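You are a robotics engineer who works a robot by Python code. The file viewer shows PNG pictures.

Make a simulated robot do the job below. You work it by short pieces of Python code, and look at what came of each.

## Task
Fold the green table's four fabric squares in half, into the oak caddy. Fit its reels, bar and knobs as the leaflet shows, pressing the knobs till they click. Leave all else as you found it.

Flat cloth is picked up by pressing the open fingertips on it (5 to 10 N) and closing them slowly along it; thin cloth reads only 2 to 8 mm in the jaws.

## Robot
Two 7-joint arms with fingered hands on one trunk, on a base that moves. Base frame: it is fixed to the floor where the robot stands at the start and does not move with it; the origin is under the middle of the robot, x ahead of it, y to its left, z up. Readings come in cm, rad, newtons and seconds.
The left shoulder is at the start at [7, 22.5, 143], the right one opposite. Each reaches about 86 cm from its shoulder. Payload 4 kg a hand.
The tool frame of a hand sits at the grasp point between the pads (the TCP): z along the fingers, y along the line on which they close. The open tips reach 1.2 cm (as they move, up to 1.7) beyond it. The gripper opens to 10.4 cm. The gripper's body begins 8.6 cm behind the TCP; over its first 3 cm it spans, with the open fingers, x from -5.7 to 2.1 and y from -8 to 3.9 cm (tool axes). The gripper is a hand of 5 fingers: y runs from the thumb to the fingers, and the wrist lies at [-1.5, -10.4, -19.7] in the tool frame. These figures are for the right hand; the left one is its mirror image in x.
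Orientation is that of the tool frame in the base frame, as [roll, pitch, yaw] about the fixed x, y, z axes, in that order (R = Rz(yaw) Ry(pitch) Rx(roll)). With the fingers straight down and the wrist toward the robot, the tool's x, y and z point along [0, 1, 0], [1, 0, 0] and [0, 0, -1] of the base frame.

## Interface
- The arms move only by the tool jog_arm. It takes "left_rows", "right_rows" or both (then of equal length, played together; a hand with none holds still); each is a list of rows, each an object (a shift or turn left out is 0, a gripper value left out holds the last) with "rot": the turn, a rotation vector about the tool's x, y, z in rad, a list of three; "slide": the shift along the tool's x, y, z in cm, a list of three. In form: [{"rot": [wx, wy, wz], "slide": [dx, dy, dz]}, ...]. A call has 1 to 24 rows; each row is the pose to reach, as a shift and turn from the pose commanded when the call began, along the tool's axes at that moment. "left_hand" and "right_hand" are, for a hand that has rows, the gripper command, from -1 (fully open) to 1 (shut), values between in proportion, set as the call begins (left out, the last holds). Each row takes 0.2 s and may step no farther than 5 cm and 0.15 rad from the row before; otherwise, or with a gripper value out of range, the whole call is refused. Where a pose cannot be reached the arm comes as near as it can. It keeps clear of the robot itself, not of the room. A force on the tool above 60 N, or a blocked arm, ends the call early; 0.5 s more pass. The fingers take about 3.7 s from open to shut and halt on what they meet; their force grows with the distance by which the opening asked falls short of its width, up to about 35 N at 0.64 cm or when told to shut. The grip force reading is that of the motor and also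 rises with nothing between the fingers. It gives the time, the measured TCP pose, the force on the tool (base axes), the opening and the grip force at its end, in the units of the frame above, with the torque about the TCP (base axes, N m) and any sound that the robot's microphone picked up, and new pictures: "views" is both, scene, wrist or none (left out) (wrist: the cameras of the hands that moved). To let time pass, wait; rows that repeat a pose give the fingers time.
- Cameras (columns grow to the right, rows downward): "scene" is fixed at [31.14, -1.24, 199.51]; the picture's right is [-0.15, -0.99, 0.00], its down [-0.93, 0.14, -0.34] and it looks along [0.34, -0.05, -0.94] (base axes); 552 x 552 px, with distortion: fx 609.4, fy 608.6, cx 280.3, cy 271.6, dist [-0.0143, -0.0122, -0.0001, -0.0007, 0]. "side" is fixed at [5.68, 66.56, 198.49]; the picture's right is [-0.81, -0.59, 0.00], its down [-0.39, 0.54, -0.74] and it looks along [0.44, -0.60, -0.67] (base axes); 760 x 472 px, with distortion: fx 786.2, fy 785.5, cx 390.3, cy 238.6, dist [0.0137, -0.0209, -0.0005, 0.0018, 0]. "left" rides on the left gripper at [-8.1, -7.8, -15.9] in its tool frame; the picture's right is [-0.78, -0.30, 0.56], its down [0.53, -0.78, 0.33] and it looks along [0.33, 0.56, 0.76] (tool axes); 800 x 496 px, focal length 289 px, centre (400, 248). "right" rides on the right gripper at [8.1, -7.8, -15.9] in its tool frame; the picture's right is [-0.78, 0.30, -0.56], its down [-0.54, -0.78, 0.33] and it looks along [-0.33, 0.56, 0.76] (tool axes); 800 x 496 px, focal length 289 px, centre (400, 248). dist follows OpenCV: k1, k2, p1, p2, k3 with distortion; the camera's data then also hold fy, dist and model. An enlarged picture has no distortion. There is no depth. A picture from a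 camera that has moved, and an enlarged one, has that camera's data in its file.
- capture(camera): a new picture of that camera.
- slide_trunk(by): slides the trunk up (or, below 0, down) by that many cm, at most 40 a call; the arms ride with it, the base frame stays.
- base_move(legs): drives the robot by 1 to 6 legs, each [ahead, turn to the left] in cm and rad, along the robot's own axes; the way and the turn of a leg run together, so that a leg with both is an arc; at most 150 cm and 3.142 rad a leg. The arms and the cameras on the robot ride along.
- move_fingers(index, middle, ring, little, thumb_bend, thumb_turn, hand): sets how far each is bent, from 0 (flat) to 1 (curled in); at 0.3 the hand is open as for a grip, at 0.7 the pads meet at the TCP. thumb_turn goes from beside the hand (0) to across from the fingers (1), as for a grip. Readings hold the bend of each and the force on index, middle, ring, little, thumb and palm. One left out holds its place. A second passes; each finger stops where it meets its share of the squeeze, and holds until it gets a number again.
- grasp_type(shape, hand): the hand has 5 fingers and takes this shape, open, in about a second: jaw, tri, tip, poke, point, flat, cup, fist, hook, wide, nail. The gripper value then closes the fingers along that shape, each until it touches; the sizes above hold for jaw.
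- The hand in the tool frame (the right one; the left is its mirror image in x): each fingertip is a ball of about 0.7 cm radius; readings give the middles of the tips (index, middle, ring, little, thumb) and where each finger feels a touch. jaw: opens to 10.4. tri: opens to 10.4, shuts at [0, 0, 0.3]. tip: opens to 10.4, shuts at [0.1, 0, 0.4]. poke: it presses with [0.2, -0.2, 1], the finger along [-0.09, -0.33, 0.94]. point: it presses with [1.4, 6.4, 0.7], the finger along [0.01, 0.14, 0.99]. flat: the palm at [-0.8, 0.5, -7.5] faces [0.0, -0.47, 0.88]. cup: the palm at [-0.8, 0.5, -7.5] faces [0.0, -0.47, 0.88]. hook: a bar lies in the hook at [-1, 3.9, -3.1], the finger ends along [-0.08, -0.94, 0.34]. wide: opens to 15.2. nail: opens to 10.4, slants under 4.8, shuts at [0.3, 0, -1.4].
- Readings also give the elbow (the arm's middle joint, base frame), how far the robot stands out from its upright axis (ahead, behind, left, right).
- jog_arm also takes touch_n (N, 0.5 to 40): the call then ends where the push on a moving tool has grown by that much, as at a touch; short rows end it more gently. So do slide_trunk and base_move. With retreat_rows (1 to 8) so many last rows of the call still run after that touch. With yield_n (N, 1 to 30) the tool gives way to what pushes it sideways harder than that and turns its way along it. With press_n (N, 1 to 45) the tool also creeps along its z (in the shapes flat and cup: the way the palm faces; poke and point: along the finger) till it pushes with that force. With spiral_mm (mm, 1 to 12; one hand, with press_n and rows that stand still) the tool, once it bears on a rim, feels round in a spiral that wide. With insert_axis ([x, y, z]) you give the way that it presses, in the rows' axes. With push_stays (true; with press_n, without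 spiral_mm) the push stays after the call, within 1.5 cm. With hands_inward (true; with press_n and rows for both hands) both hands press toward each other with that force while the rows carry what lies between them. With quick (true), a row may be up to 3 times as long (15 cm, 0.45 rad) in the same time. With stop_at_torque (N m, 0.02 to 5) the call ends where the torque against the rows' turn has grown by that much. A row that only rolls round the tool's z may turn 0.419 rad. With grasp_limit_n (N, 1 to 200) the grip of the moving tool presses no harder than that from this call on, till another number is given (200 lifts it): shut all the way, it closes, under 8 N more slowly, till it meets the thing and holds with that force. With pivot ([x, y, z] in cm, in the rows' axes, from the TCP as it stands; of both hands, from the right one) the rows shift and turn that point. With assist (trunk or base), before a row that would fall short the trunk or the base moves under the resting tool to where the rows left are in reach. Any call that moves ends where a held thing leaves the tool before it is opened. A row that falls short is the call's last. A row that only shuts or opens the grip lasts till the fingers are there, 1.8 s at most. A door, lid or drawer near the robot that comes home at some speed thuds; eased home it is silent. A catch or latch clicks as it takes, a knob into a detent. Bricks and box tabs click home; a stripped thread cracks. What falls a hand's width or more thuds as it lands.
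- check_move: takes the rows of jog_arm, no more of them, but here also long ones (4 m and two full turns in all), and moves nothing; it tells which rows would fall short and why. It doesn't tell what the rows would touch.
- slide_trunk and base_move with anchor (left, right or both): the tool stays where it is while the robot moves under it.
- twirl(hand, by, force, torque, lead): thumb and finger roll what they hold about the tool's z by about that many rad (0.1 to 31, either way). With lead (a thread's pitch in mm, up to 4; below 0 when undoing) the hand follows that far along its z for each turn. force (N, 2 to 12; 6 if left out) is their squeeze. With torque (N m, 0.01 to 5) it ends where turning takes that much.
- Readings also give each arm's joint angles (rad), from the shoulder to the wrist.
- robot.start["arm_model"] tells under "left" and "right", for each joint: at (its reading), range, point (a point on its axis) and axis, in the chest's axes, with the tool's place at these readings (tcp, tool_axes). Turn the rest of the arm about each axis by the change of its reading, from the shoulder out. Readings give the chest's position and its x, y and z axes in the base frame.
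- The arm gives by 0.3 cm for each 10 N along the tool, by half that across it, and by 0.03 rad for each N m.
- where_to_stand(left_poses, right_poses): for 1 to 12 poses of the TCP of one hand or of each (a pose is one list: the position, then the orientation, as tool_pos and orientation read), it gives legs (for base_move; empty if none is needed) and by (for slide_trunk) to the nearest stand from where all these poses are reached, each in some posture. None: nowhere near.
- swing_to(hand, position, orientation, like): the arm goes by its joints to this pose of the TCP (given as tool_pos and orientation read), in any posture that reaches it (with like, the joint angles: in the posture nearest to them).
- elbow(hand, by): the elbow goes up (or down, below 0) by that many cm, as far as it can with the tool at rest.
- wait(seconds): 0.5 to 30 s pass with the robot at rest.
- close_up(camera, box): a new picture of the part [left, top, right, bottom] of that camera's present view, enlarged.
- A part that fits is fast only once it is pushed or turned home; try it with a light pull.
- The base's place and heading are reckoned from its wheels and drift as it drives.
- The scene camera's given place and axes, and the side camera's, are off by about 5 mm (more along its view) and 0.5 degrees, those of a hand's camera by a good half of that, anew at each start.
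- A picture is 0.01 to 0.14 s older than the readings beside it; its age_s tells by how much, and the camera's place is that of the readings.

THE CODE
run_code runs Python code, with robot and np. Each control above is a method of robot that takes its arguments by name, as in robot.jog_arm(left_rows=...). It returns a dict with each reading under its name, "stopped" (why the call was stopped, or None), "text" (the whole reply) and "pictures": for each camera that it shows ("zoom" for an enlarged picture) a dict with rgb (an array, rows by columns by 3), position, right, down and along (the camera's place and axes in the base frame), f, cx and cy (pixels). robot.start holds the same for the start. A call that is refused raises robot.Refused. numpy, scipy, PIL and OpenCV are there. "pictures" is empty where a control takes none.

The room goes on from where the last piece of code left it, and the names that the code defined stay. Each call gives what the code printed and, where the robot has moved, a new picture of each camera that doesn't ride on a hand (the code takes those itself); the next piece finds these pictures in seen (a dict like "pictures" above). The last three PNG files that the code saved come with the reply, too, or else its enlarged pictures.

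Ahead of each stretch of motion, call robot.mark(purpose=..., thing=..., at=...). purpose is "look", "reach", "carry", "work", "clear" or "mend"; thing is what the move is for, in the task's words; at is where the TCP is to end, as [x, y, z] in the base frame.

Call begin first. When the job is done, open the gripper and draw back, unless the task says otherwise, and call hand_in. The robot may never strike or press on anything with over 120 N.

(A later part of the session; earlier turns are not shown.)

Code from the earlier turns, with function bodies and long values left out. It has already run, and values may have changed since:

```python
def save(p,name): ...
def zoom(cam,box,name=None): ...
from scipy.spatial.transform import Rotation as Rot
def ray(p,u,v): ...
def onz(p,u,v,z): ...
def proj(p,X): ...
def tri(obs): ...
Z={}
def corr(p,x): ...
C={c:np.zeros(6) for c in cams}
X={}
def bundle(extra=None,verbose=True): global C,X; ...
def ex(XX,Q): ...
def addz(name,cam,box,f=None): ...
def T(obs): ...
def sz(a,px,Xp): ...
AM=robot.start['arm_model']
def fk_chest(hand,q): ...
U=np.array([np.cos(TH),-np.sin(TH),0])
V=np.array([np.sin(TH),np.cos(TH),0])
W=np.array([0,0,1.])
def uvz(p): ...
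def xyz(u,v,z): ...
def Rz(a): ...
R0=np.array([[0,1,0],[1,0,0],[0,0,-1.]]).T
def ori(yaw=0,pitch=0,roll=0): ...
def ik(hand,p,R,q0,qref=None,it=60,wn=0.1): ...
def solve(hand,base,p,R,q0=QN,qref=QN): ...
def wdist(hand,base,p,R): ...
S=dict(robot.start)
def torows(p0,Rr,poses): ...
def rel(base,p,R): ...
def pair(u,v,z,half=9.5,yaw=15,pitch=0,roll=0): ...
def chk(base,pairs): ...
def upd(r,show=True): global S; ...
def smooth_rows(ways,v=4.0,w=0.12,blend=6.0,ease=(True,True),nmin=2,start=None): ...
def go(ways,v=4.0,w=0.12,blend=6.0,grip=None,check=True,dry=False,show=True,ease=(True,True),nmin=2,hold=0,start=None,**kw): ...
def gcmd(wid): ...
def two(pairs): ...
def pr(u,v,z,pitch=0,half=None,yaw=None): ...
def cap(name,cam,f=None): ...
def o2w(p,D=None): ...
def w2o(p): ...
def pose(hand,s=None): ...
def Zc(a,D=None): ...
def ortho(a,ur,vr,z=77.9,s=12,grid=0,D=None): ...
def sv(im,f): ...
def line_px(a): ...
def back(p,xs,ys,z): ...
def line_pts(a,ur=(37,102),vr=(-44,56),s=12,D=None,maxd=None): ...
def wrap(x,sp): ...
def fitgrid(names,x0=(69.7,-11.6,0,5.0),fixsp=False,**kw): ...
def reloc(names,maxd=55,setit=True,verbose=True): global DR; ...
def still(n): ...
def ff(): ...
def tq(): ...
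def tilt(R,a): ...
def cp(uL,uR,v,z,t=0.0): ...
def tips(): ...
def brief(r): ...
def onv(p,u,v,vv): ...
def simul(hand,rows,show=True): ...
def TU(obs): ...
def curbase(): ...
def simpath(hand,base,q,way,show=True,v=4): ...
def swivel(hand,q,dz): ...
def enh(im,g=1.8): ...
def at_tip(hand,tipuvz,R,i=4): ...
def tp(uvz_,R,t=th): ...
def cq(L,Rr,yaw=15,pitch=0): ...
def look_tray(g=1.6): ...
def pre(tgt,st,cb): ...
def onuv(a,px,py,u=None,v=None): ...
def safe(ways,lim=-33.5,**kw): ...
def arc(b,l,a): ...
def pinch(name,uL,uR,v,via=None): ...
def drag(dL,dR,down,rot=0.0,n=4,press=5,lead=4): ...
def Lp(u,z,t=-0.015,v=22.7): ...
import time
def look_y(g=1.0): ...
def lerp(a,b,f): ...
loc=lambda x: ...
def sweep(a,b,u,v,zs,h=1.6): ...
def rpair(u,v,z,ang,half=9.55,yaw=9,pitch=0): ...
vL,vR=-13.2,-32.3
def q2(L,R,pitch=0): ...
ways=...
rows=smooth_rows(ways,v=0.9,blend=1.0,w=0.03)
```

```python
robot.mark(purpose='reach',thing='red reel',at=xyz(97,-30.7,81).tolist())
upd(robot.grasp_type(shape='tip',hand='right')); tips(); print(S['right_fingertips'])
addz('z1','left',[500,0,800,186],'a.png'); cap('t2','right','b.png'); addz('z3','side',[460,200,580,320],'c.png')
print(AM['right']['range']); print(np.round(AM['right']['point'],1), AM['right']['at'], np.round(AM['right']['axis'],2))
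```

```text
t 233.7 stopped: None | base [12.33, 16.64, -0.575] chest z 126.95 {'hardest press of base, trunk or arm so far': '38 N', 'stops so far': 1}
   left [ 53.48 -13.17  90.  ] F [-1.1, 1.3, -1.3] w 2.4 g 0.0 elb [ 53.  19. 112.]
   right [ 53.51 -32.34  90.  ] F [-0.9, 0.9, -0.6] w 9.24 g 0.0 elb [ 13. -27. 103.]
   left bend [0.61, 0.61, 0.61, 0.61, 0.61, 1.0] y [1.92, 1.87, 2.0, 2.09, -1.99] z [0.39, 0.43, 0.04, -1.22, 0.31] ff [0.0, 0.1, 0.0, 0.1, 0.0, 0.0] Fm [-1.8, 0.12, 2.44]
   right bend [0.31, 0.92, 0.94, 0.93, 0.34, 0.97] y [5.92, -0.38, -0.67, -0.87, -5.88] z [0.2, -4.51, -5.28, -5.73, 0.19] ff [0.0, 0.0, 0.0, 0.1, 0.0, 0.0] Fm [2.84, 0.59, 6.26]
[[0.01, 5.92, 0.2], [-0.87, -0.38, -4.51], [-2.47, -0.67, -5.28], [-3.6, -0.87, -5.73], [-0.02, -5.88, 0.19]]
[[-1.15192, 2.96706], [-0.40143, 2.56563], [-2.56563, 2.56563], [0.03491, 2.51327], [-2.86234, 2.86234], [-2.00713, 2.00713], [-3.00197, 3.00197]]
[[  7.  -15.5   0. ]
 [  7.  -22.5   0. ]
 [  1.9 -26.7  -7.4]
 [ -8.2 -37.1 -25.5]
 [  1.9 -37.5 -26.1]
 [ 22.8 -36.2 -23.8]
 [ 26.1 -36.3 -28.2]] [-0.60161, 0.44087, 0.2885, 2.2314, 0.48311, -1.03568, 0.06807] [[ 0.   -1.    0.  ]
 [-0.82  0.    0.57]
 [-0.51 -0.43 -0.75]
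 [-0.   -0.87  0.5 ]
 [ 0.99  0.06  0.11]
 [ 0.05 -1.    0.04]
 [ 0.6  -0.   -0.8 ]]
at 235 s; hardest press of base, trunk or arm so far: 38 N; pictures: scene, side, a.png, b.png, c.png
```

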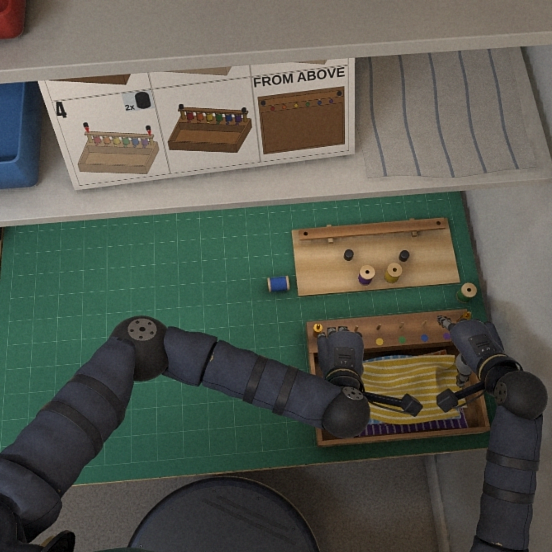

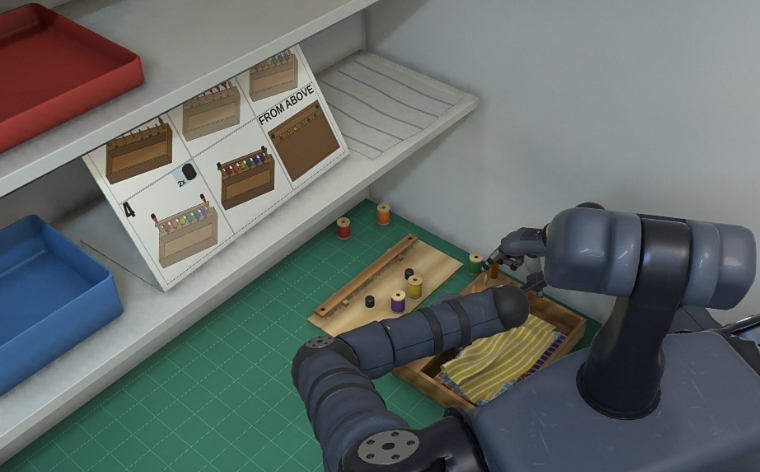

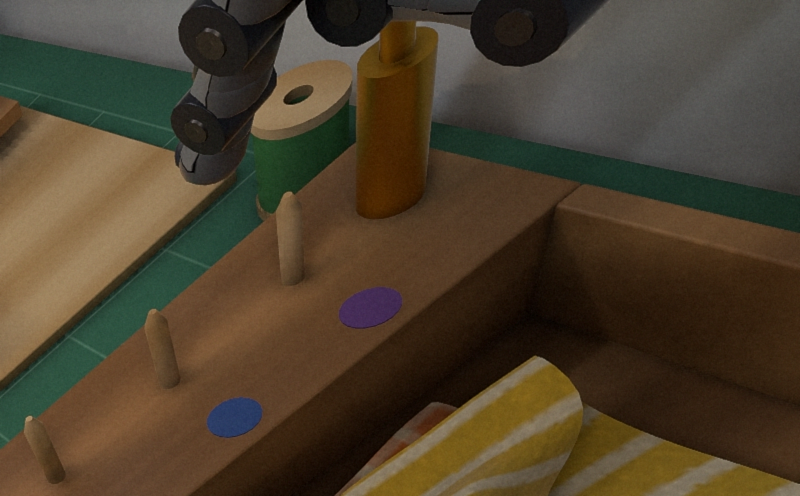

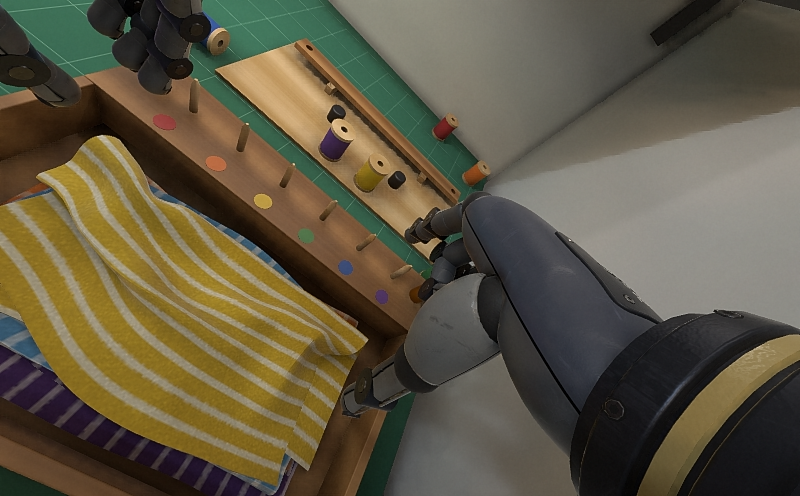

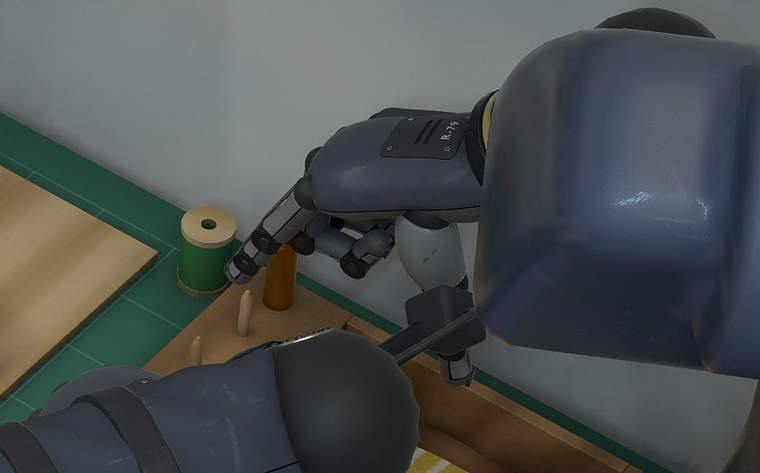

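```python
p,R=pose('right')
for nm,ob in {'midPIP':[('z1',345,8),('z3',303,242)],'midDIP':[('z1',515,28),('z3',353,266)],'idxPIP':[('z1',210,43),('z3',263,239)],'idxDIP':[('z1',196,130),('z3',243,262)]}.items():
    x,e=T(ob); print(nm,(R.T@(x-p)).round(2),e)
print(X.keys()); print({k:uvz(v).round(2) for k,v in X.items()})
print(S['chest position'],S['chest axes'],{k:S[k] for k in S if 'stands' in k or 'out' in k})
print(C)
```

```text
midPIP [-0.39  3.26 -2.96] [0.0, 0.0]
midDIP [-0.74  0.63 -2.49] [0.03, 0.03]
idxPIP [ 0.98  4.87 -3.35] [0.02, 0.02]
idxDIP [ 0.54  5.76 -0.83] [0.01, 0.01]
dict_keys(['dred', 'dor', 'dye', 'dgr', 'dbl', 'dpu', 'p1', 'p2', 'p3', 'p4', 'p5', 'p6', 'postL', 'postR', 'purple', 'yellow', 'green', 'red', 'orange', 'holeL', 'holeR', 'bdNL', 'bdNR', 'knobL', 'knobR', 'bdFL', 'blueNR', 'blueNL', 'blueFR', 'blueFL', 'yelFR', 'purFR', 'purNR', 'towNR', 'towNL', 'shelfRt', 'shelfRb', 'tabFR', 'cadFL', 'cadFR', 'purFL', 'purNL', 'orFR', 'orNR', 'yelNR', 'yelNL', 'orFL'])
{'dred': array([ 57.85, -12.14,  82.89]), 'dor': array([ 57.86, -16.53,  82.9 ]), 'dye': array([ 57.86, -20.93,  82.89]), 'dgr': array([ 57.86, -25.34,  82.88]), 'dbl': array([ 57.86, -29.74,  82.89]), 'dpu': array([ 57.86, -34.14,  82.89]), 'p1': array([ 60.46, -12.15,  85.94]), 'p2': array([ 60.49, -16.55,  85.95]), 'p3': array([ 60.48, -20.94,  85.96]), 'p4': array([ 60.46, -25.33,  85.95]), 'p5': array([ 60.46, -29.73,  85.95]), 'p6': array([ 60.46, -34.14,  85.95]), 'postL': array([60.44, -8.94, 89.17]), 'postR': array([ 60.42, -37.34,  89.16]), 'purple': array([ 72.42, -20.47,  82.69]), 'yellow': array([ 72.44, -26.05,  82.71]), 'green': array([ 67.14, -40.58,  82.04]), 'red': array([ 97.04, -30.71,  82.04]), 'orange': array([ 93.28, -40.39,  82.1 ]), 'holeL': array([82.87, -9.03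, 80.47]), 'holeR': array([ 82.98, -37.42,  80.47]), 'bdNL': array([69.82, -6.37, 78.47]), 'bdNR': array([ 70.01, -40.18,  78.47]), 'knobL': array([ 77.68, -17.66,  80.28]), 'knobR': array([ 76.6 , -29.24,  80.18]), 'bdFL': array([84.72, -6.28, 78.55]), 'blueNR': array([68.33,  0.54, 78.12]), 'blueNL': array([68.69, 25.27, 78.06]), 'blueFR': array([93.27, -0.08, 77.99]), 'blueFL': array([93.67, 24.69, 78.09]), 'yelFR': array([93.23, 28.9 , 78.01]), 'purFR': array([64.46, -0.2 , 77.96]), 'purNR': array([39.31,  0.4 , 78.  ]), 'towNR': array([ 74.55, -42.1 , 117.95]), 'towNL': array([ 74.74, -16.07, 117.99]), 'shelfRt': array([ 72.66, -44.49, 117.85]), 'shelfRb': array([ 72.6 , -44.54, 116.  ]), 'tabFR': array([102.38, -44.62,  77.51]), 'cadFL': array([62.96, -7.19, 82.92]), 'cadFR': array([ 62.97, -39.13,  82.82]), 'purFL': array([64.73, 24.45, 78.26]), 'purNL': array([39.71, 25.16, 78.36]), 'orFR': array([64.37, 28.69, 78.02]), 'orNR': array([39.04, 29.09, 78.99]), 'yelNR': array([68.09, 29.4 , 78.21]), 'yelNL': array([68.55, 54.34, 77.99]), 'orFL': array([64.49, 53.39, 78.37])}
[12.45, 16.75, 126.95] [[0.84, -0.5426, -0.0002], [0.5426, 0.84, 0.0002], [0.0, -0.0002, 1.0]] {'stands out': [67.0, 27.0, 31.0, 46.0], "left joints allow a turn about the tool's z of": [1.571, -1.047], "right joints allow a turn about the tool's z of": [2.443, -1.571], 'right hand out of reach, approached as far as the arm can': 'row 1'}
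{'scene': array([ 0.472,  0.108,  1.24 ,  0.004, -0.003, -0.004]), 'side': array([-0.232, -0.263,  0.739,  0.001, -0.   , -0.003]), 'left': array([-0.211,  0.207,  0.108, -0.002,  0.002, -0.005]), 'right': array([0.267, 0.054, 0.331, 0.001, 0.003, 0.005])}
at 235 s; hardest press of base, trunk or arm so far: 38 N; pictures: none, as the robot has not moved
```

```python
def hand_spheres(w):
    h=w/2
    s=[(0,h+0.7,0.35,0.75),(0.5,min(h+1.5,5.8),-0.9,0.85),(1.0,3.8+0.155*(w-3.5),-3.4,0.95),(1.1,3.2,-5.5,1.0),
       (-0.8,3.26,-2.96,.95),(-0.9,.63,-2.49,.85),(-2.8,3.0,-3.4,.9),(-2.6,.5,-3.1,.8),(-4.5,2.2,-4.4,.85),(-4.0,.3,-4.1,.75),(-4.6,2.2,-6.5,1.0),
       (0,-h-0.7,0.3,.8),(0,-h-1.75,-1.5,1.2),(0,-4.3-0.15*(w-3.5),-4.6,1.6),(0,-4.5,-8,2.2),(-1.5,-7.5,-14.5,3.9),(-1.5,-10.4,-19.7,4.6),(8.54,-8.55,-17,2.1),(5,-8.2,-16,1.2)]
    s+=[(x,2.2-0.88*t,-8.3-0.47*t,1.6) for x in(-4.2,-1.7,0.8) for t in(0,3,6)]
    return np.array(s)
HN=['itip','iDIP','iPIP','iprox','mPIP','mDIP','rPIP','rDIP','lPIP','lDIP','lprox','ttip','tIP','tMCP','thenar','flange','wrist','cam','brk']+['palm']*9
def sd_box(P,lo,hi):
    q=np.maximum(np.array(lo)-P,P-np.array(hi)); return np.linalg.norm(np.maximum(q,0),axis=-1)+np.minimum(q.max(-1),0)
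def sd_cyl(P,c,r,z0,z1):
    q=np.stack([np.hypot(P[...,0]-c[0],P[...,1]-c[1])-r,np.maximum(z0-P[...,2],P[...,2]-z1)],-1); return np.linalg.norm(np.maximum(q,0),axis=-1)+np.minimum(q.max(-1),0)
OBJ={k:uvz(X[k]) for k in('purple','yellow','green','red','orange','knobL','knobR')}
def env(P,skip=()):
    d={'wall':P[...,1]+46.3,'back':103.5-P[...,0],'table':sd_box(P,(36.7,-46,70),(104,80,77.87)),'shelf':sd_box(P,(72.6,-46,115.8),(104,80,118)),'lamp':sd_box(P,(75,-46,113),(104,80,118)),
       'caddy':sd_box(P,(39.5,-39.1,77),(63,-7.2,82.9)),'board':sd_box(P,(69.8,-40.2,77),(84.7,-6.3,78.47))}
    if 'bar' not in skip: d['bar']=sd_box(P,(81.8,-38.8,78.4),(84.1,-7.7,80.5))
    for k in('postL','postR'):
        c=uvz(X[k]); d[k]=np.minimum(sd_cyl(P,c,.78,82,87.5),sd_cyl(P,c,.35,82,89.17))
    for i in range(1,7): d['p%d'%i]=sd_cyl(P,uvz(X['p%d'%i]),.3,82,85.95)
    for k,c in OBJ.items(): d[k]=sd_cyl(P,c,1.03,c[2]-1.8,c[2]) if k.startswith('knob') else sd_cyl(P,c,1.53,c[2]-4.2,c[2])
    return {k:v for k,v in d.items() if k not in skip}
MU=np.array([U,V,W])
def hclear(p,R,w=4.5,skip=(),n=3):
    s=hand_spheres(w); P=(p+s[:,:3]@R.T)@MU.T
    o=[(round(float((v-s[:,3]).min()),1),k,HN[int((v-s[:,3]).argmin())]) for k,v in env(P,skip).items()]
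    return sorted(o)[:n]
for nm,c,os_ in [('orange',(93.28,-40.39,81.2),[(-45,0,0),(-45,10,-15),(-30,0,-20),(-30,15,-20),(-60,10,-10),(-15,10,-20)]),('green',(67.14,-40.58,81.15),[(-90,0,0),(-90,10,0),(-70,10,-10),(-50,10,-15),(-30,5,-20),(-60,5,-15)])]:
    for o in os_: print(nm,o,hclear(xyz(*c),ori(*o),4.6,(nm,)))
print(U,V)
```

```text
orange (-45, 0, 0) [(-0.2, 'wall', 'palm'), (2.2, 'table', 'ttip'), (5.5, 'bar', 'tIP')]
orange (-45, 10, -15) [(1.7, 'table', 'ttip'), (1.9, 'wall', 'lPIP'), (5.3, 'bar', 'tIP')]
orange (-30, 0, -20) [(1.6, 'wall', 'lPIP'), (2.2, 'table', 'ttip'), (4.8, 'back', 'iPIP')]
orange (-30, 15, -20) [(1.5, 'table', 'ttip'), (2.3, 'wall', 'lPIP'), (4.4, 'bar', 'tIP')]
orange (-60, 10, -10) [(1.7, 'table', 'ttip'), (1.9, 'wall', 'rPIP'), (4.2, 'back', 'cam')]
orange (-15, 10, -20) [(1.8, 'table', 'ttip'), (2.2, 'wall', 'lPIP'), (4.1, 'bar', 'tIP')]
green (-90, 0, 0) [(0.8, 'wall', 'iPIP'), (2.0, 'caddy', 'rDIP'), (2.2, 'postR', 'palm')]
green (-90, 10, 0) [(1.2, 'postR', 'palm'), (1.3, 'wall', 'iDIP'), (1.7, 'caddy', 'rDIP')]
green (-70, 10, -10) [(1.6, 'caddy', 'tIP'), (1.7, 'table', 'ttip'), (1.8, 'wall', 'iDIP')]
green (-50, 10, -15) [(0.4, 'caddy', 'tIP'), (1.7, 'table', 'ttip'), (1.8, 'wall', 'lPIP')]
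green (-30, 5, -20) [(-0.5, 'caddy', 'tIP'), (0.9, 'postR', 'tMCP'), (1.7, 'wall', 'lPIP')]
green (-60, 5, -15) [(1.1, 'caddy', 'tIP'), (1.6, 'wall', 'rPIP'), (1.9, 'table', 'ttip')]
[ 0.998 -0.067  0.   ] [0.067 0.998 0.   ]
at 235 s; hardest press of base, trunk or arm so far: 38 N; pictures: none, as the robot has not moved
```

```python
for nm,c,os_ in [('orange',(93.28,-40.39,81.2),[(-45,0,-20),(-35,0,-20),(-55,0,-15)]),('green',(67.14,-40.58,81.15),[(-75,0,-10),(-65,0,-15),(-70,0,-20),(-60,0,-20),(-65,0,-25)])]:
    for o in os_: print(nm,o,hclear(xyz(*c),ori(*o),4.2,(nm,)))
PV=[-12.15,-16.55,-20.94,-25.33,-29.73,-34.14]
def key(ps1=25):
    return [('red',(97.04,-30.71,81.1),(-30,0,0)),('p1',(60.47,PV[0],90),(ps1,0,0)),('orange',(93.28,-40.39,81.2),(-40,0,-20)),('p2',(60.47,PV[1],90),(ps1,0,-20)),
        ('blue',(72.9,-3.2,79.4),(0,0,30)),('p5',(60.47,PV[4],90),(0,0,-60)),('purple',(72.42,-20.47,81.8),(0,0,-20)),('p6',(60.47,PV[5],90),(0,0,-20)),
        ('green',(67.14,-40.58,81.1),(-68,0,-15)),('p4',(60.47,PV[3],90),(-10,0,-15)),('yel',(72.44,-26.05,81.8),(0,0,0)),('p3',(60.47,PV[2],90),(10,0,0)),
        ('bar',(82.9,-23.2,80),(0,0,0)),('barp',(60.43,-23.14,91),(0,0,0)),('kL',(77.68,-17.66,80),(0,0,0)),('pL',(60.44,-8.94,91.5),(35,0,0)),('kR',(76.6,-29.2,80),(0,0,0)),('pR',(60.42,-37.34,91.5),(0,0,0))]
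RG=np.array(AM['right']['range'])
def evalstand(st,keys,q=None,show=False,nst=5):
    B=Rz(np.radians(st[2])); o=np.array([st[0],st[1],st[3]]); q=np.array([0.5,0.6,-0.3,1.5,0.5,-1.0,-0.3]) if q is None else q
    p,R,_,_=fk_chest('right',q); cur=(B@p+o,B@R); res=[]
    for nm,c,oo in keys:
        tg=(xyz(*c),ori(*oo))
        for f in np.linspace(0,1,nst+1)[1:]:
            pp=lerp(cur,tg,f); q,e,pts=ik('right',B.T@(pp[0]-o),B.T@pp[1],q,it=15)
        cur=tg; w=np.array([uvz(B@x+o) for x in pts]); mg=np.minimum(q-RG[:,0],RG[:,1]-q)
        res.append((e,w[3,1],mg.min(),q[1],np.linalg.norm(pts[5]-pts[1])))
        if show: print(nm,'err %.1f'%e,'elb',w[3].round(0),'d %.0f'%res[-1][4],'q',q.round(2))
    return np.array(res)
t0=time.time()
for st in [(20,5,25,125),(20,0,25,125),(20,5,40,125),(20,0,40,128),(20,8,50,128),(20,2,55,130),(20,-4,30,130)]:
    r=evalstand(st,key()); print(st,'err',r[:,0].max().round(1),[key()[i][0] for i in np.where(r[:,0]>0.2)[0]],'elbv',r[:,1].min().round(0),'mg',r[:,2].min().round(2),'q2',r[:,3].min().round(2),'d',r[:,4].min().round(0),r[:,4].max().round(0))
print(time.time()-t0)
```

```text
orange (-45, 0, -20) [(1.6, 'wall', 'lPIP'), (2.2, 'table', 'ttip'), (4.4, 'back', 'cam')]
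orange (-35, 0, -20) [(1.6, 'wall', 'lPIP'), (2.2, 'table', 'ttip'), (4.8, 'back', 'palm')]
orange (-55, 0, -15) [(1.4, 'wall', 'palm'), (2.2, 'table', 'ttip'), (2.7, 'back', 'cam')]
green (-75, 0, -10) [(1.3, 'wall', 'palm'), (2.2, 'caddy', 'tIP'), (2.2, 'table', 'ttip')]
green (-65, 0, -15) [(1.3, 'wall', 'palm'), (1.7, 'caddy', 'tIP'), (2.2, 'table', 'ttip')]
green (-70, 0, -20) [(1.5, 'wall', 'rPIP'), (2.1, 'caddy', 'tIP'), (2.2, 'table', 'ttip')]
green (-60, 0, -20) [(1.5, 'caddy', 'tIP'), (1.5, 'wall', 'rPIP'), (2.2, 'table', 'ttip')]
green (-65, 0, -25) [(1.6, 'wall', 'rPIP'), (1.9, 'caddy', 'tIP'), (2.2, 'table', 'ttip')]
(20, 5, 25, 125) err 9.5 ['p1', 'p2', 'p4', 'barp', 'pL'] elbv -38.0 mg 0.03 q2 0.32 d 25.0 61.0
(20, 0, 25, 125) err 12.2 ['p1', 'p2', 'p4', 'p3', 'barp', 'pL'] elbv -42.0 mg 0.03 q2 0.27 d 25.0 59.0
(20, 5, 40, 125) err 8.1 ['p1', 'p2', 'p4', 'pL'] elbv -28.0 mg 0.03 q2 -0.13 d 25.0 60.0
(20, 0, 40, 128) err 7.5 ['p1', 'p2', 'p6', 'p4', 'pL'] elbv -34.0 mg 0.03 q2 -0.18 d 25.0 59.0
(20, 8, 50, 128) err 1.3 ['p2', 'p5'] elbv -22.0 mg 0.03 q2 -0.37 d 27.0 63.0
(20, 2, 55, 130) err 3.2 ['p1', 'p2', 'p5', 'p6', 'p4', 'barp'] elbv -26.0 mg 0.03 q2 -0.37 d 25.0 61.0
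(20, -4, 30, 130) err 3.0 ['p1', 'p2', 'p4', 'barp', 'pL', 'pR'] elbv -41.0 mg 0.03 q2 0.19 d 25.0 60.0
0.8447787761688232
at 235 s; hardest press of base, trunk or arm so far: 38 N; pictures: none, as the robot has not moved
```

```python
addz('z3','side',[440,260,760,472],'a.png')
cb=curbase(); Bb=Rz(np.radians(cb[2])); ob=np.array([cb[0],cb[1],0])
def probe(hand,rel,Rr):
    p0,Q0=pose(hand); p=Bb@np.array(rel,float)+ob
    mid=Bb@np.array([45,rel[1],rel[2]],float)+ob
    t=robot.check_move(**{hand+'_rows':torows(p0,Q0,[(mid,Bb@Rr),(p,Bb@Rr)])})['text']
    return t
print(probe('left',(22,10,75),R0)[:600])
```

```text
every row is in reach
left fingertips at the last pose, as now bent (base frame): [[37.6, 11.8, 74.8], [38.6, 13.2, 74.8], [39.6, 14.6, 75.2], [40.4, 15.7, 76.4], [34.7, 14.4, 74.9]]
at 237 s; hardest press of base, trunk or arm so far: 38 N; pictures: scene, side, a.png
```

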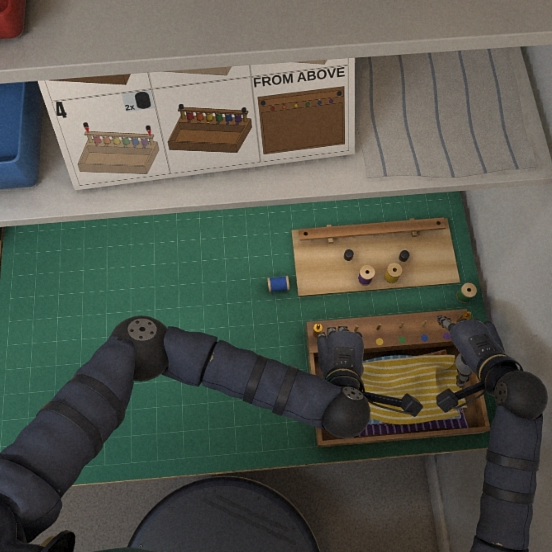

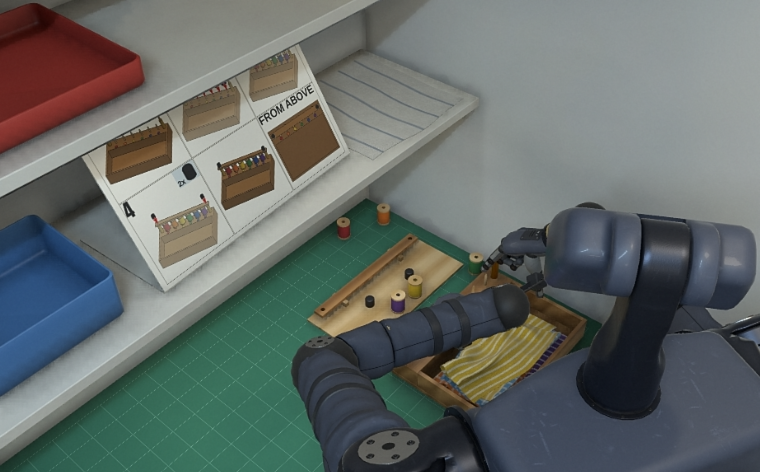

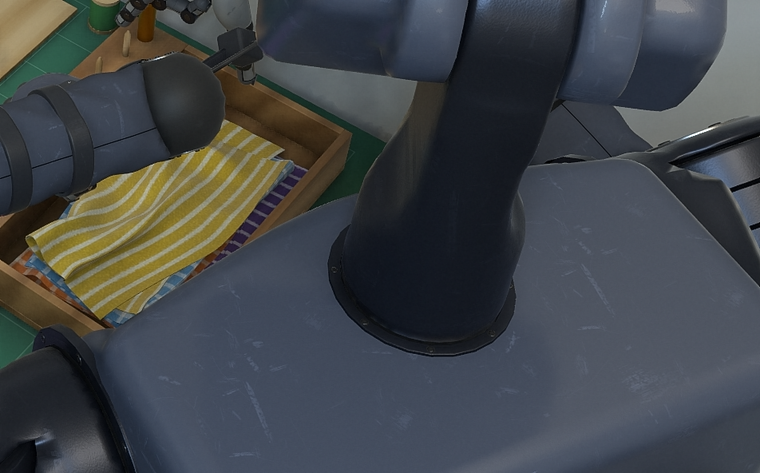

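```python
def nullscan(st,c,oo,hand='right',step=0.12,q0=None):
    B=Rz(np.radians(st[2])); o=np.array([st[0],st[1],st[3]]); p=B.T@(xyz(*c)-o); R=B.T@ori(*oo)
    best=None
    for qi in ([q0] if q0 is not None else [])+[[0.3,0.9,-0.3,1.6,0.5,-1.0,0],[0,0.9,0.5,1.8,0,-1.2,0.5],[0.8,1.0,0.3,1.0,0,-0.6,0]]:
        q,e,pts=ik(hand,p,R,qi,it=40)
        if e<0.05: best=q;break
    if best is None: return np.zeros((0,11))
    out=[]
    for sg in(1,-1):
        q=best.copy(); nprev=None
        for k in range(25):
            pc,Rc,pts,axs=fk_chest(hand,q)
            if k or sg==1: out.append(np.concatenate([uvz(B@pts[3]+o),[np.minimum(q-RG[:,0],RG[:,1]-q).min()],q]))
            n=np.linalg.svd(np.concatenate([np.cross(axs,pc-pts)/30,axs],1).T)[2][-1]
            n=n*(sg if nprev is None else np.sign(n@nprev)); nprev=n
            q2_,e,_=ik(hand,p,R,q+step*n,it=4)
            if e>0.05 or np.linalg.norm(q2_-q)<0.03: break
            q=q2_
        if sg==1: out=out[::-1]
    return np.array(out)
st=(20,8,50,128)
t0=time.time()
for nm,c,oo in key():
    a=nullscan(st,c,oo); g=a[(a[:,3]>0.1)&(a[:,5]>0.2)&(a[:,1]>-33)&(a[:,2]>95)] if len(a) else a
    print(nm,len(a),len(g),*( [g[0,:3].round(0),g[0,4:].round(1),g[-1,:3].round(0),g[-1,4:].round(1)] if len(g) else []))
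print(time.time()-t0)
```

```text
red 49 49 [ 68. -18. 124.] [-0.1  1.5 -1.2  0.8  1.9 -0.1  1. ] [ 70.  -3. 112.] [ 0.7  0.8  2.3  0.8 -0.7 -0.7 -0.7]
p1 18 0
orange 49 49 [ 68. -17. 119.] [ 0.1  1.4 -1.6  0.5  1.9 -0.4  0.9] [ 68.  -9. 112.] [ 0.5  1.   2.4  0.5 -1.5 -0.5 -0. ]
p2 2 0
blue 28 6 [ 39. -27. 112.] [-1.   0.4  0.6  1.9  0.9 -0.3  0.6] [ 34. -22. 106.] [-0.9  0.2  0.7  1.9  1.1 -0.5  0.2]
p5 5 0
purple 25 2 [ 34. -25. 111.] [-1.   0.3  0.8  2.   0.1 -0.9  0.6] [ 33. -24. 109.] [-1.   0.2  0.8  2.   0.1 -0.9  0.5]
p6 25 2 [52. -0. 97.] [ 0.2  0.2  2.4  2.   0.3 -1.7 -1.6] [54. -0. 97.] [ 0.2  0.3  2.4  2.   0.3 -1.7 -1.6]
green 27 17 [ 37. -26. 111.] [-1.   0.4  1.   1.6  0.3 -1.3  1.3] [ 63.   1. 102.] [ 0.5  0.5  2.3  1.6 -0.7 -0.9 -0.4]
p4 25 0
yel 25 3 [53.  2. 97.] [ 0.3  0.2  2.1  1.7  0.3 -1.6 -1.2] [57.  3. 99.] [ 0.4  0.3  2.2  1.7  0.2 -1.6 -1.4]
p3 19 0
bar 25 23 [ 45. -28. 113.] [-1.   0.6  0.8  1.5  0.9 -0.5  0.3] [57.  2. 99.] [ 0.3  0.3  2.   1.5  0.1 -1.4 -1.1]
barp 20 0
kL 25 6 [ 40. -27. 112.] [-1.   0.4  0.8  1.8  0.6 -0.6  0.6] [ 37. -21. 105.] [-0.8  0.2  1.   1.8  0.7 -0.8  0.1]
pL 16 0
kR 25 16 [ 38. -26. 111.] [-1.   0.4  1.   1.5  1.1 -0.6 -0.2] [ 58.  -1. 100.] [ 0.3  0.4  2.2  1.5  0.1 -1.5 -1.4]
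pR 20 3 [ 42. -12.  98.] [-0.3  0.2  2.3  1.7  0.8 -1.8 -1. ] [ 46. -11.  98.] [-0.2  0.3  2.4  1.7  0.6 -1.9 -1.1]
0.5249185562133789
at 237 s; hardest press of base, trunk or arm so far: 38 N; pictures: none, as the robot has not moved
```

```python
def good(a): return a[(a[:,3]>0.15)&(a[:,5]>0.25)&(a[:,1]>-32)&(a[:,2]>95)] if len(a) else a
t0=time.time()
K=key(15); far=[K[0],K[2]]; near=[k for k in K if k not in far]
print([k[0] for k in near])
for y in (0,5,10):
  for hd in (10,25,40):
    s=''
    for cz in (120,126,132): s+=' %d:'%cz+str([len(good(nullscan((20,y,hd,cz),c,oo))) for nm,c,oo in far])
    print(y,hd,s)
    for cz in (134,142): print('    ',cz,[len(good(nullscan((20,y,hd,cz),c,oo))) for nm,c,oo in near])
print(time.time()-t0)
```

```text
['p1', 'p2', 'blue', 'p5', 'purple', 'p6', 'green', 'p4', 'yel', 'p3', 'bar', 'barp', 'kL', 'pL', 'kR', 'pR']
0 10  120:[10, 14] 126:[21, 34] 132:[33, 0]
     134 [1, 1, 5, 2, 3, 1, 3, 1, 2, 1, 5, 1, 4, 1, 3, 0]
     142 [1, 2, 16, 2, 7, 0, 4, 1, 2, 1, 10, 1, 8, 2, 5, 0]
0 25  120:[9, 18] 126:[15, 30] 132:[40, 49]
     134 [0, 0, 6, 1, 3, 0, 3, 0, 2, 0, 6, 0, 4, 0, 3, 0]
     142 [0, 0, 17, 2, 8, 0, 4, 0, 3, 0, 9, 0, 7, 1, 5, 0]
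0 40  120:[15, 20] 126:[31, 37] 132:[49, 49]
     134 [0, 0, 6, 0, 5, 0, 3, 0, 1, 0, 6, 0, 4, 0, 3, 0]
     142 [0, 4, 29, 2, 15, 0, 5, 0, 3, 0, 18, 0, 16, 0, 6, 0]
5 10  120:[33, 38] 126:[34, 0] 132:[0, 0]
     134 [3, 3, 10, 4, 6, 3, 6, 3, 5, 3, 9, 3, 7, 4, 6, 3]
     142 [5, 4, 29, 8, 14, 4, 9, 4, 6, 3, 32, 3, 20, 4, 9, 3]
5 25  120:[26, 49] 126:[49, 49] 132:[49, 0]
     134 [2, 2, 11, 2, 6, 1, 7, 1, 5, 1, 10, 1, 8, 2, 7, 1]
     142 [3, 3, 32, 12, 16, 3, 9, 3, 7, 3, 36, 2, 23, 3, 11, 2]
5 40  120:[30, 35] 126:[49, 49] 132:[49, 49]
     134 [0, 0, 22, 0, 19, 0, 8, 0, 5, 0, 23, 0, 20, 0, 8, 0]
     142 [0, 0, 34, 23, 29, 0, 26, 0, 14, 0, 40, 0, 33, 0, 24, 1]
10 10  120:[38, 48] 126:[49, 0] 132:[0, 0]
     134 [6, 6, 29, 7, 12, 6, 11, 6, 9, 5, 26, 5, 15, 6, 11, 8]
     142 [7, 7, 31, 16, 29, 7, 26, 7, 13, 7, 35, 7, 31, 7, 37, 7]
10 25  120:[49, 49] 126:[49, 49] 132:[49, 0]
     134 [4, 4, 32, 11, 18, 2, 13, 3, 10, 2, 38, 1, 24, 5, 13, 6]
     142 [8, 7, 36, 25, 31, 5, 35, 6, 17, 6, 41, 5, 34, 7, 45, 5]
10 40  120:[33, 49] 126:[49, 49] 132:[49, 0]
     134 [0, 0, 33, 0, 9, 0, 21, 0, 7, 0, 42, 0, 24, 0, 15, 5]
     142 [0, 0, 49, 30, 30, 0, 49, 0, 39, 0, 49, 0, 36, 0, 49, 4]
12.684382677078247
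at 237 s; hardest press of base, trunk or arm so far: 38 N; pictures: none, as the robot has not moved
```

```python
for k in ('r1','l1','r2','l2'): print(k,uvz(np.array(Z[k]['position'])).round(0),np.round(Z[k]['along'],2),Z[k]['f'])
print({k:v for k,v in robot.start.items() if k in('left_tool_pos','right_tool_pos')}, robot.start['pictures'].keys())
for k,f in (('left','a.png'),('right','b.png')):
    if k in robot.start['pictures']: sv(enh(np.asarray(robot.start['pictures'][k]['rgb']),1.5),f)
```

```text
r1 [ 27. -25. 115.] [ 0.55 -0.34 -0.76] 652.2
l1 [ 23. -11. 111.] [ 0.56  0.33 -0.76] 890.1
r2 [ 27. -25. 115.] [ 0.55 -0.34 -0.76] 573.9
l2 [ 23. -11. 111.] [ 0.56  0.33 -0.76] 448.4
{'left_tool_pos': [30.34, -4.09, 94.77], 'right_tool_pos': [33.27, -34.8, 99.43]} dict_keys(['scene', 'right', 'left', 'side'])
at 237 s; hardest press of base, trunk or arm so far: 38 N; pictures: a.png, b.png
```

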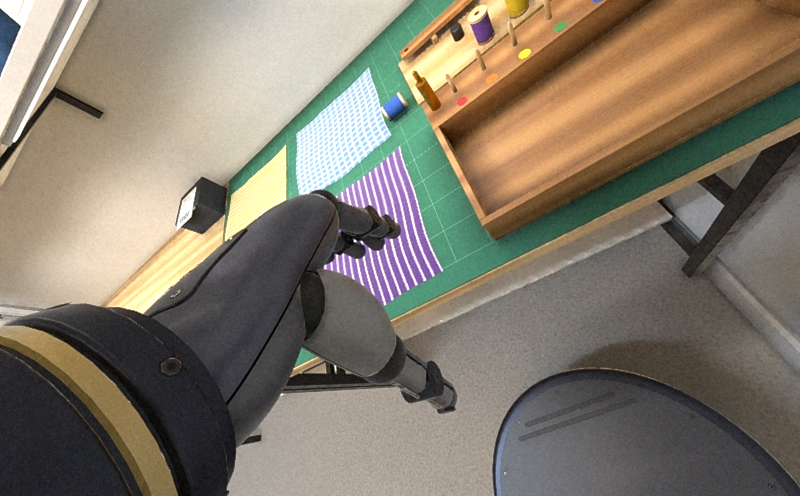

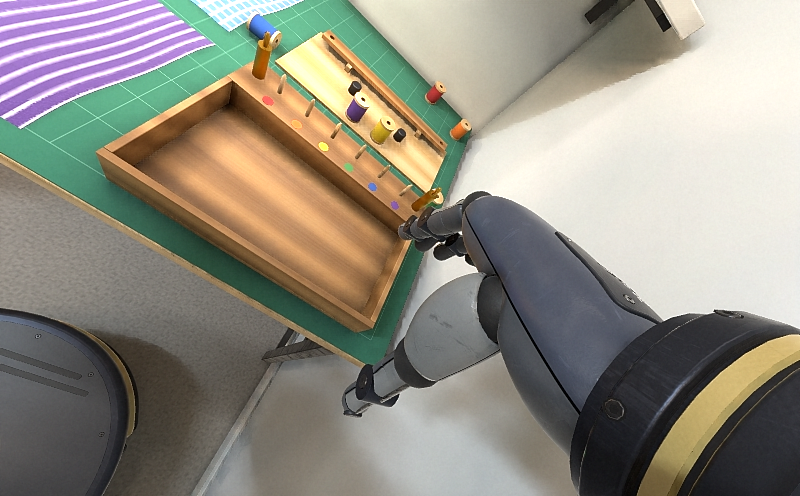

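```python
cb=curbase()
print([k[0] for k in near])
for l,a in [(15,0.45),(16,0.55),(17,0.4),(18,0.5),(19,0.3),(14,0.65)]:
    st=arc(cb,l,a); sh=uvz(Rz(np.radians(st[2]))@[7,-22.5,0]+[st[0],st[1],0])
    s=''
    for cz in (116,120,124,128): s+=' %d:'%cz+str([len(good(nullscan((*st[:3],cz),c,oo))) for nm,c,oo in far])
    print(l,a,np.round(st[:3],1),'sh',sh[:2].round(1),s)
    for cz in (127,134,142): print('    ',cz,[len(good(nullscan((*st[:3],cz),c,oo))) for nm,c,oo in near])
```

```text
['p1', 'p2', 'blue', 'p5', 'purple', 'p6', 'green', 'p4', 'yel', 'p3', 'bar', 'barp', 'kL', 'pL', 'kR', 'pR']
15 0.45 [26.1 11.8 -6.5] sh [31.2 -9.3]  116:[28, 29] 120:[27, 0] 124:[27, 0] 128:[0, 0]
     127 [0, 0, 11, 8, 9, 7, 9, 7, 8, 7, 11, 7, 10, 0, 9, 10]
     134 [7, 8, 21, 9, 12, 7, 11, 7, 9, 7, 22, 8, 14, 8, 11, 9]
     142 [10, 9, 28, 14, 27, 9, 21, 9, 12, 9, 29, 9, 28, 8, 20, 9]
16 0.55 [27.2 12.3 -0.8] sh [34.5 -8. ]  116:[29, 33] 120:[30, 32] 124:[30, 34] 128:[30, 0]
     127 [0, 0, 11, 8, 9, 8, 10, 0, 9, 8, 10, 0, 9, 0, 9, 11]
     134 [8, 8, 19, 8, 10, 8, 11, 7, 10, 8, 16, 8, 13, 8, 11, 9]
     142 [10, 10, 30, 14, 29, 10, 17, 8, 13, 9, 32, 8, 30, 8, 18, 9]
17 0.4 [27.9 10.8 -9.4] sh [ 31.9 -10.5]  116:[26, 27] 120:[25, 26] 124:[24, 0] 128:[22, 0]
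     127 [0, 0, 10, 8, 8, 7, 8, 0, 7, 7, 9, 6, 8, 0, 7, 8]
     134 [7, 8, 15, 8, 10, 7, 9, 7, 8, 7, 13, 7, 11, 7, 9, 8]
     142 [8, 9, 27, 11, 22, 9, 13, 8, 11, 8, 28, 8, 28, 8, 14, 8]
18 0.5 [29.  11.3 -3.6] sh [35.3 -9.3]  116:[18, 31] 120:[29, 30] 124:[28, 30] 128:[28, 31]
     127 [0, 0, 10, 8, 8, 7, 8, 0, 8, 0, 10, 0, 9, 0, 8, 9]
     134 [8, 8, 15, 8, 10, 8, 9, 7, 8, 7, 12, 8, 11, 7, 10, 9]
     142 [9, 9, 29, 11, 20, 9, 12, 8, 11, 8, 31, 8, 29, 8, 14, 8]
19 0.3 [ 29.4   9.2 -15.1] sh [ 31.2 -12.3]  116:[22, 22] 120:[21, 18] 124:[19, 0] 128:[0, 0]
     127 [0, 0, 9, 7, 6, 6, 7, 0, 6, 6, 7, 0, 7, 0, 6, 7]
     134 [7, 7, 13, 8, 9, 6, 8, 7, 7, 6, 9, 6, 8, 7, 7, 7]
     142 [9, 9, 25, 10, 16, 8, 10, 8, 9, 7, 26, 8, 26, 8, 10, 7]
14 0.65 [25.4 13.5  4.9] sh [34.8 -6. ]  116:[35, 38] 120:[35, 41] 124:[34, 48] 128:[38, 0]
     127 [0, 0, 13, 8, 10, 9, 11, 0, 10, 8, 13, 8, 11, 0, 11, 13]
     134 [8, 8, 30, 9, 14, 9, 13, 8, 11, 9, 34, 9, 19, 8, 13, 11]
     142 [10, 10, 32, 20, 30, 11, 31, 9, 16, 10, 34, 10, 32, 9, 38, 10]
at 237 s; hardest press of base, trunk or arm so far: 38 N; pictures: none, as the robot has not moved
```

```python
far=[('red',(97.04,-30.71,81.1),(-25,0,0)),('orange',(93.28,-40.39,81.2),(-22,0,-18))]
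def dist(st,c,oo):
    sh=Rz(np.radians(st[2]))@[7,-22.5,0]+[st[0],st[1],st[3]]; return np.linalg.norm(xyz(*c)+ori(*oo)@[-1.5,-10.4,-19.7]-sh).round(1)
print([k[0] for k in near])
for l,a in [(19,0.5),(20,0.45),(21,0.5),(22,0.45),(20,0.58)]:
    st=arc(cb,l,a); sh=uvz(Rz(np.radians(st[2]))@[7,-22.5,0]+[st[0],st[1],0])
    print(l,a,np.round(st[:3],1),'sh',sh[:2].round(1))
    for cz in (131,134,137): print('    ',cz,[dist((*st[:3],cz),c,oo) for nm,c,oo in far],[len(good(nullscan((*st[:3],cz),c,oo))) for nm,c,oo in far+near],min(dist((*st[:3],cz),c,oo) for nm,c,oo in near))
```

```text
['p1', 'p2', 'blue', 'p5', 'purple', 'p6', 'green', 'p4', 'yel', 'p3', 'bar', 'barp', 'kL', 'pL', 'kR', 'pR']
19 0.5 [30.  11.  -3.6] sh [36.2 -9.5]
     131 [np.float64(61.8), np.float64(62.2)] [28, 30, 0, 0, 11, 8, 8, 7, 9, 6, 7, 7, 9, 7, 9, 0, 9, 9] 25.8
     134 [np.float64(63.3), np.float64(63.7)] [29, 34, 8, 8, 14, 8, 9, 8, 9, 7, 8, 7, 11, 7, 10, 6, 9, 9] 28.4
     137 [np.float64(64.9), np.float64(65.3)] [0, 0, 7, 8, 21, 8, 10, 8, 10, 7, 9, 7, 13, 7, 12, 7, 10, 8] 31.1
20 0.45 [30.8 10.2 -6.5] sh [ 36.  -10.6]
     131 [np.float64(61.7), np.float64(62.0)] [26, 28, 0, 0, 11, 7, 8, 7, 8, 0, 7, 6, 9, 7, 9, 0, 8, 8] 25.8
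     134 [np.float64(63.2), np.float64(63.5)] [25, 29, 7, 7, 13, 8, 8, 7, 9, 7, 8, 7, 9, 6, 9, 7, 8, 8] 28.4
     137 [np.float64(64.8), np.float64(65.2)] [0, 0, 7, 8, 18, 8, 10, 8, 9, 7, 8, 7, 11, 7, 10, 7, 9, 8] 31.1
21 0.5 [31.8 10.4 -3.6] sh [ 38.1 -10. ]
     131 [np.float64(60.1), np.float64(60.5)] [28, 30, 0, 0, 10, 7, 7, 7, 7, 0, 7, 6, 8, 0, 8, 0, 8, 8] 24.9
     134 [np.float64(61.6), np.float64(62.1)] [27, 30, 7, 0, 13, 8, 9, 8, 8, 7, 7, 7, 10, 7, 9, 0, 9, 8] 27.6
     137 [np.float64(63.3), np.float64(63.7)] [27, 33, 7, 8, 17, 8, 9, 7, 9, 7, 8, 7, 11, 7, 11, 7, 9, 8] 30.3
22 0.45 [32.6  9.5 -6.5] sh [ 37.9 -11.1]
     131 [np.float64(60.0), np.float64(60.3)] [26, 22, 0, 0, 10, 7, 8, 7, 7, 0, 7, 0, 8, 0, 8, 0, 7, 8] 24.8
     134 [np.float64(61.5), np.float64(61.9)] [26, 28, 0, 0, 12, 7, 8, 8, 7, 7, 7, 6, 8, 6, 8, 0, 8, 7] 27.5
     137 [np.float64(63.2), np.float64(63.6)] [25, 28, 7, 8, 15, 8, 9, 7, 8, 7, 8, 7, 10, 7, 9, 7, 8, 8] 30.2
20 0.58 [31.1 11.4  0.9] sh [39.1 -8.4]
     131 [np.float64(59.8), np.float64(60.4)] [31, 33, 0, 0, 12, 7, 8, 7, 9, 0, 8, 7, 10, 7, 9, 0, 9, 9] 24.8
     134 [np.float64(61.4), np.float64(62.0)] [31, 34, 8, 0, 14, 8, 10, 8, 9, 7, 8, 7, 11, 7, 10, 0, 9, 9] 27.5
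     137 [np.float64(63.1), np.float64(63.7)] [32, 47, 8, 8, 22, 8, 10, 8, 9, 7, 9, 7, 13, 8, 12, 7, 10, 9] 30.2
at 237 s; hardest press of base, trunk or arm so far: 38 N; pictures: none, as the robot has not moved
```

```python
def probe2(rel,Rr,via):
    p0,Q0=pose('left')
    t=robot.check_move(left_rows=torows(p0,Q0,[(Bb@np.array(v_,float)+ob,Bb@Rr) for v_ in via+[rel]]))['text']
    return t.split('\n')[0][:230]
Rl=Rz(-np.pi/2)@Rot.from_rotvec([0,-0.6,0]).as_matrix()@R0   # fingers lean to the robot's right, wrist on the left
for z in (76,86,96):
    for x in (10,4,-2,-8):
        print(z,x,probe2((x,0,z),Rl,[(35,8,z),(20,3,z)]))
```

```text
76 10 every row is in reach
76 4 every row is in reach
76 -2 every row is in reach
76 -8 left hand would fall short: row 3 (row 3: the arm would meet the robot's body; short by 4.8 cm and 0.0 rad; no clear posture reaches the last pose from here; it does with the base -10.0 cm ahead and 0.0 to the left; with assist th
86 10 every row is in reach
86 4 every row is in reach
86 -2 every row is in reach
86 -8 left hand would fall short: row 3 (row 3: the arm would meet the robot's body; short by 4.8 cm and 0.0 rad; no clear posture reaches the last pose from here; it does with the base -10.0 cm ahead and 0.0 to the left; with assist th
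96 10 left hand would fall short: row 3 (row 3: joint 4 at its end (1 is at the shoulder); short by 7.5 cm and 0.0 rad; the last pose is in reach with the trunk moved by 5.0 cm; with assist the robot looks for a place from which the row
96 4 left hand would fall short: row 3 (row 3: joint 4 at its end (1 is at the shoulder); short by 13.3 cm and 0.0 rad; the last pose is in reach with the trunk moved by 5.0 cm; with assist the robot looks for a place from which the ro
96 -2 left hand would fall short: row 3 (row 3: joint 4 at its end (1 is at the shoulder); short by 19.3 cm and 0.0 rad; the last pose is in reach with the trunk moved by 5.0 cm; with assist the robot looks for a place from which the ro
96 -8 left hand would fall short: row 3 (row 3: joint 4 at its end (1 is at the shoulder); short by 25.3 cm and 0.0 rad; no clear posture reaches the last pose from here; it does with the base -10.0 cm ahead and 0.0 to the left and the
at 240 s; hardest press of base, trunk or arm so far: 38 N; pictures: scene, side
```

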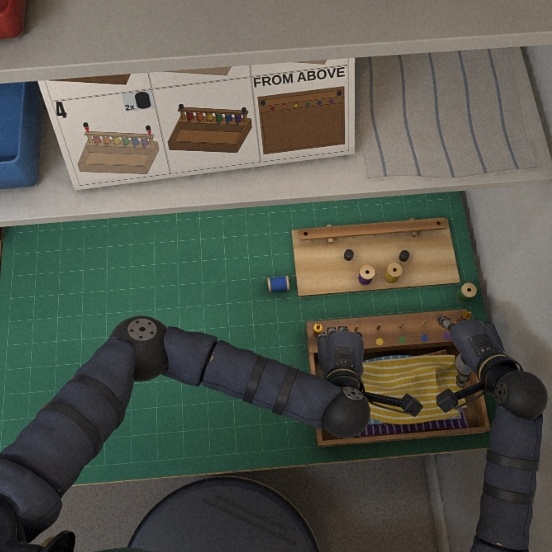

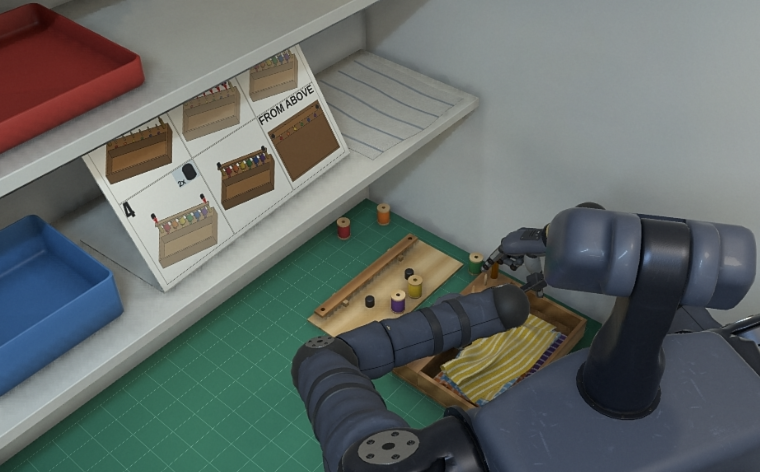

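```python
cb=curbase(); cb=(cb[0],cb[1],cb[2],135.0); LEG=(20.5,0.52); ST=arc(cb,*LEG); print(np.round(ST,1))
tR=(xyz(75,-20,96),ori(-15)); tL=(xyz(66,15,90),ori(-85))
pR=pre(tR,ST,cb); pL=pre(tL,ST,cb); print(uvz(pR[0]).round(1),uvz(pL[0]).round(1))
qR,o=simpath('right',cb,np.array(S['right_joint angles']),[pR]); print(len(o))
qL,o=simpath('left',cb,np.array(S['left_joint angles']),[pL]); print(len(o))
for f in (0,.25,.5,.75,1):
    b=arc(cb,LEG[0]*f,LEG[1]*f); Bq=Rz(np.radians(b[2])); oo=np.array([b[0],b[1],b[3]])
    pr2=pre(pR,cb,b); print(f,uvz(pr2[0]).round(0),hclear(*pr2,10.4,n=2),'elbR',uvz(Bq@fk_chest('right',qR)[2][3]+oo).round(0),'L',uvz(pre(pL,cb,b)[0]).round(0),'elbL',uvz(Bq@fk_chest('left',qL)[2][3]+oo).round(0))
def P_(u,v,z,*o): return (xyz(u,v,z),ori(*o))
q=qR
for way in [[P_(83,-24,87,-22),P_(95,-29.7,85.5,-25),P_(97.04,-30.71,81.1,-25)],[P_(96,-30,87,-25),P_(78,-20,88.5,-5),P_(66,-14,94,10),P_(60.47,-12.15,91,15)],[P_(60.47,-12.15,86.2,15)],[P_(60.47,-12.15,90,15),P_(75,-25,88,-10,0,-10),P_(91,-38.5,85.5,-22,0,-18),P_(93.28,-40.39,81.2,-22,0,-18)],[P_(92,-39,87,-22,0,-18),P_(76,-25,88.5,-5,0,-18),P_(60.47,-16.55,91,15,0,-18)]]:
    q,o=simpath('right',ST,q,way)
```

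```text
[ 31.4  10.7  -2.5 135. ]
[ 33.1 -33.   96. ] [42.7  1.9 90. ]
r from [ 53. -32.  98.] elb minv -26.9 minz 107.0 end [ -4. -19. 107.] err 0.0 q4 1.52 2.15 q2min 0.53 q6 -1.36 q [-0.17  0.55  0.03  2.15  0.24 -1.36  0.55]
10
l from [ 54. -13.  98.] elb minv 19.7 minz 120.0 end [ 60.  30. 131.] err 0.0 q4 1.54 1.96 q2min 0.05 q6 -1.68 q [ 1.48  0.42 -2.35  1.92  0.63 -0.25  0.64]
18
0 [ 33. -33.  96.] [(7.2, 'wall', 'palm'), (12.2, 'caddy', 'itip')] elbR [ -4. -19. 107.] L [43.  2. 90.] elbL [ 60.  30. 131.]
0.25 [ 44. -32.  96.] [(8.2, 'wall', 'palm'), (12.0, 'caddy', 'itip')] elbR [  5. -23. 107.] L [49.  4. 90.] elbL [ 63.  34. 131.]
0.5 [ 55. -29.  96.] [(7.3, 'postR', 'itip'), (9.1, 'p6', 'itip')] elbR [ 15. -26. 107.] L [55.  7. 90.] elbL [ 65.  39. 131.]
0.75 [ 65. -25.  96.] [(9.1, 'p3', 'ttip'), (9.2, 'p4', 'ttip')] elbR [ 26. -27. 107.] L [61. 11. 90.] elbL [ 66.  44. 131.]
1 [ 75. -20.  96.] [(2.5, 'shelf', 'cam'), (3.9, 'lamp', 'cam')] elbR [ 36. -27. 107.] L [66. 15. 90.] elbL [ 67.  48. 131.]
r from [ 75. -20.  96.] elb minv -26.6 minz 106.0 end [ 59. -21. 112.] err 0.0 q4 0.61 2.11 q2min 0.38 q6 -1.33 q [ 0.65  0.38 -0.16  0.61  0.18 -0.65  0.36]
r from [ 97. -31.  81.] elb minv -30.3 minz 107.0 end [ 23. -30. 114.] err 0.0 q4 0.72 2.36 q2min 0.39 q6 -1.08 q [-0.71  0.65 -0.03  2.36  0.29 -0.9   0.29]
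r from [ 60. -12.  91.] elb minv -29.6 minz 113.0 end [ 23. -29. 113.] err 0.0 q4 2.21 2.32 q2min 0.61 q6 -0.87 q [-0.68  0.61 -0.09  2.21  0.25 -0.78  0.25]
r from [ 60. -12.  86.] elb minv -29.3 minz 107.0 end [ 58. -23. 112.] err 0.0 q4 0.54 2.29 q2min 0.45 q6 -1.11 q [ 0.65  0.45 -0.17  0.54 -0.04 -0.65  0.31]
r from [ 93. -40.  81.] elb minv -29.6 minz 107.0 end [ 22. -30. 114.] err 0.0 q4 0.68 2.38 q2min 0.47 q6 -1.14 q [-0.74  0.64 -0.09  2.38 -0.11 -0.97  0.33]
at 240 s; hardest press of base, trunk or arm so far: 38 N; pictures: none, as the robot has not moved
```

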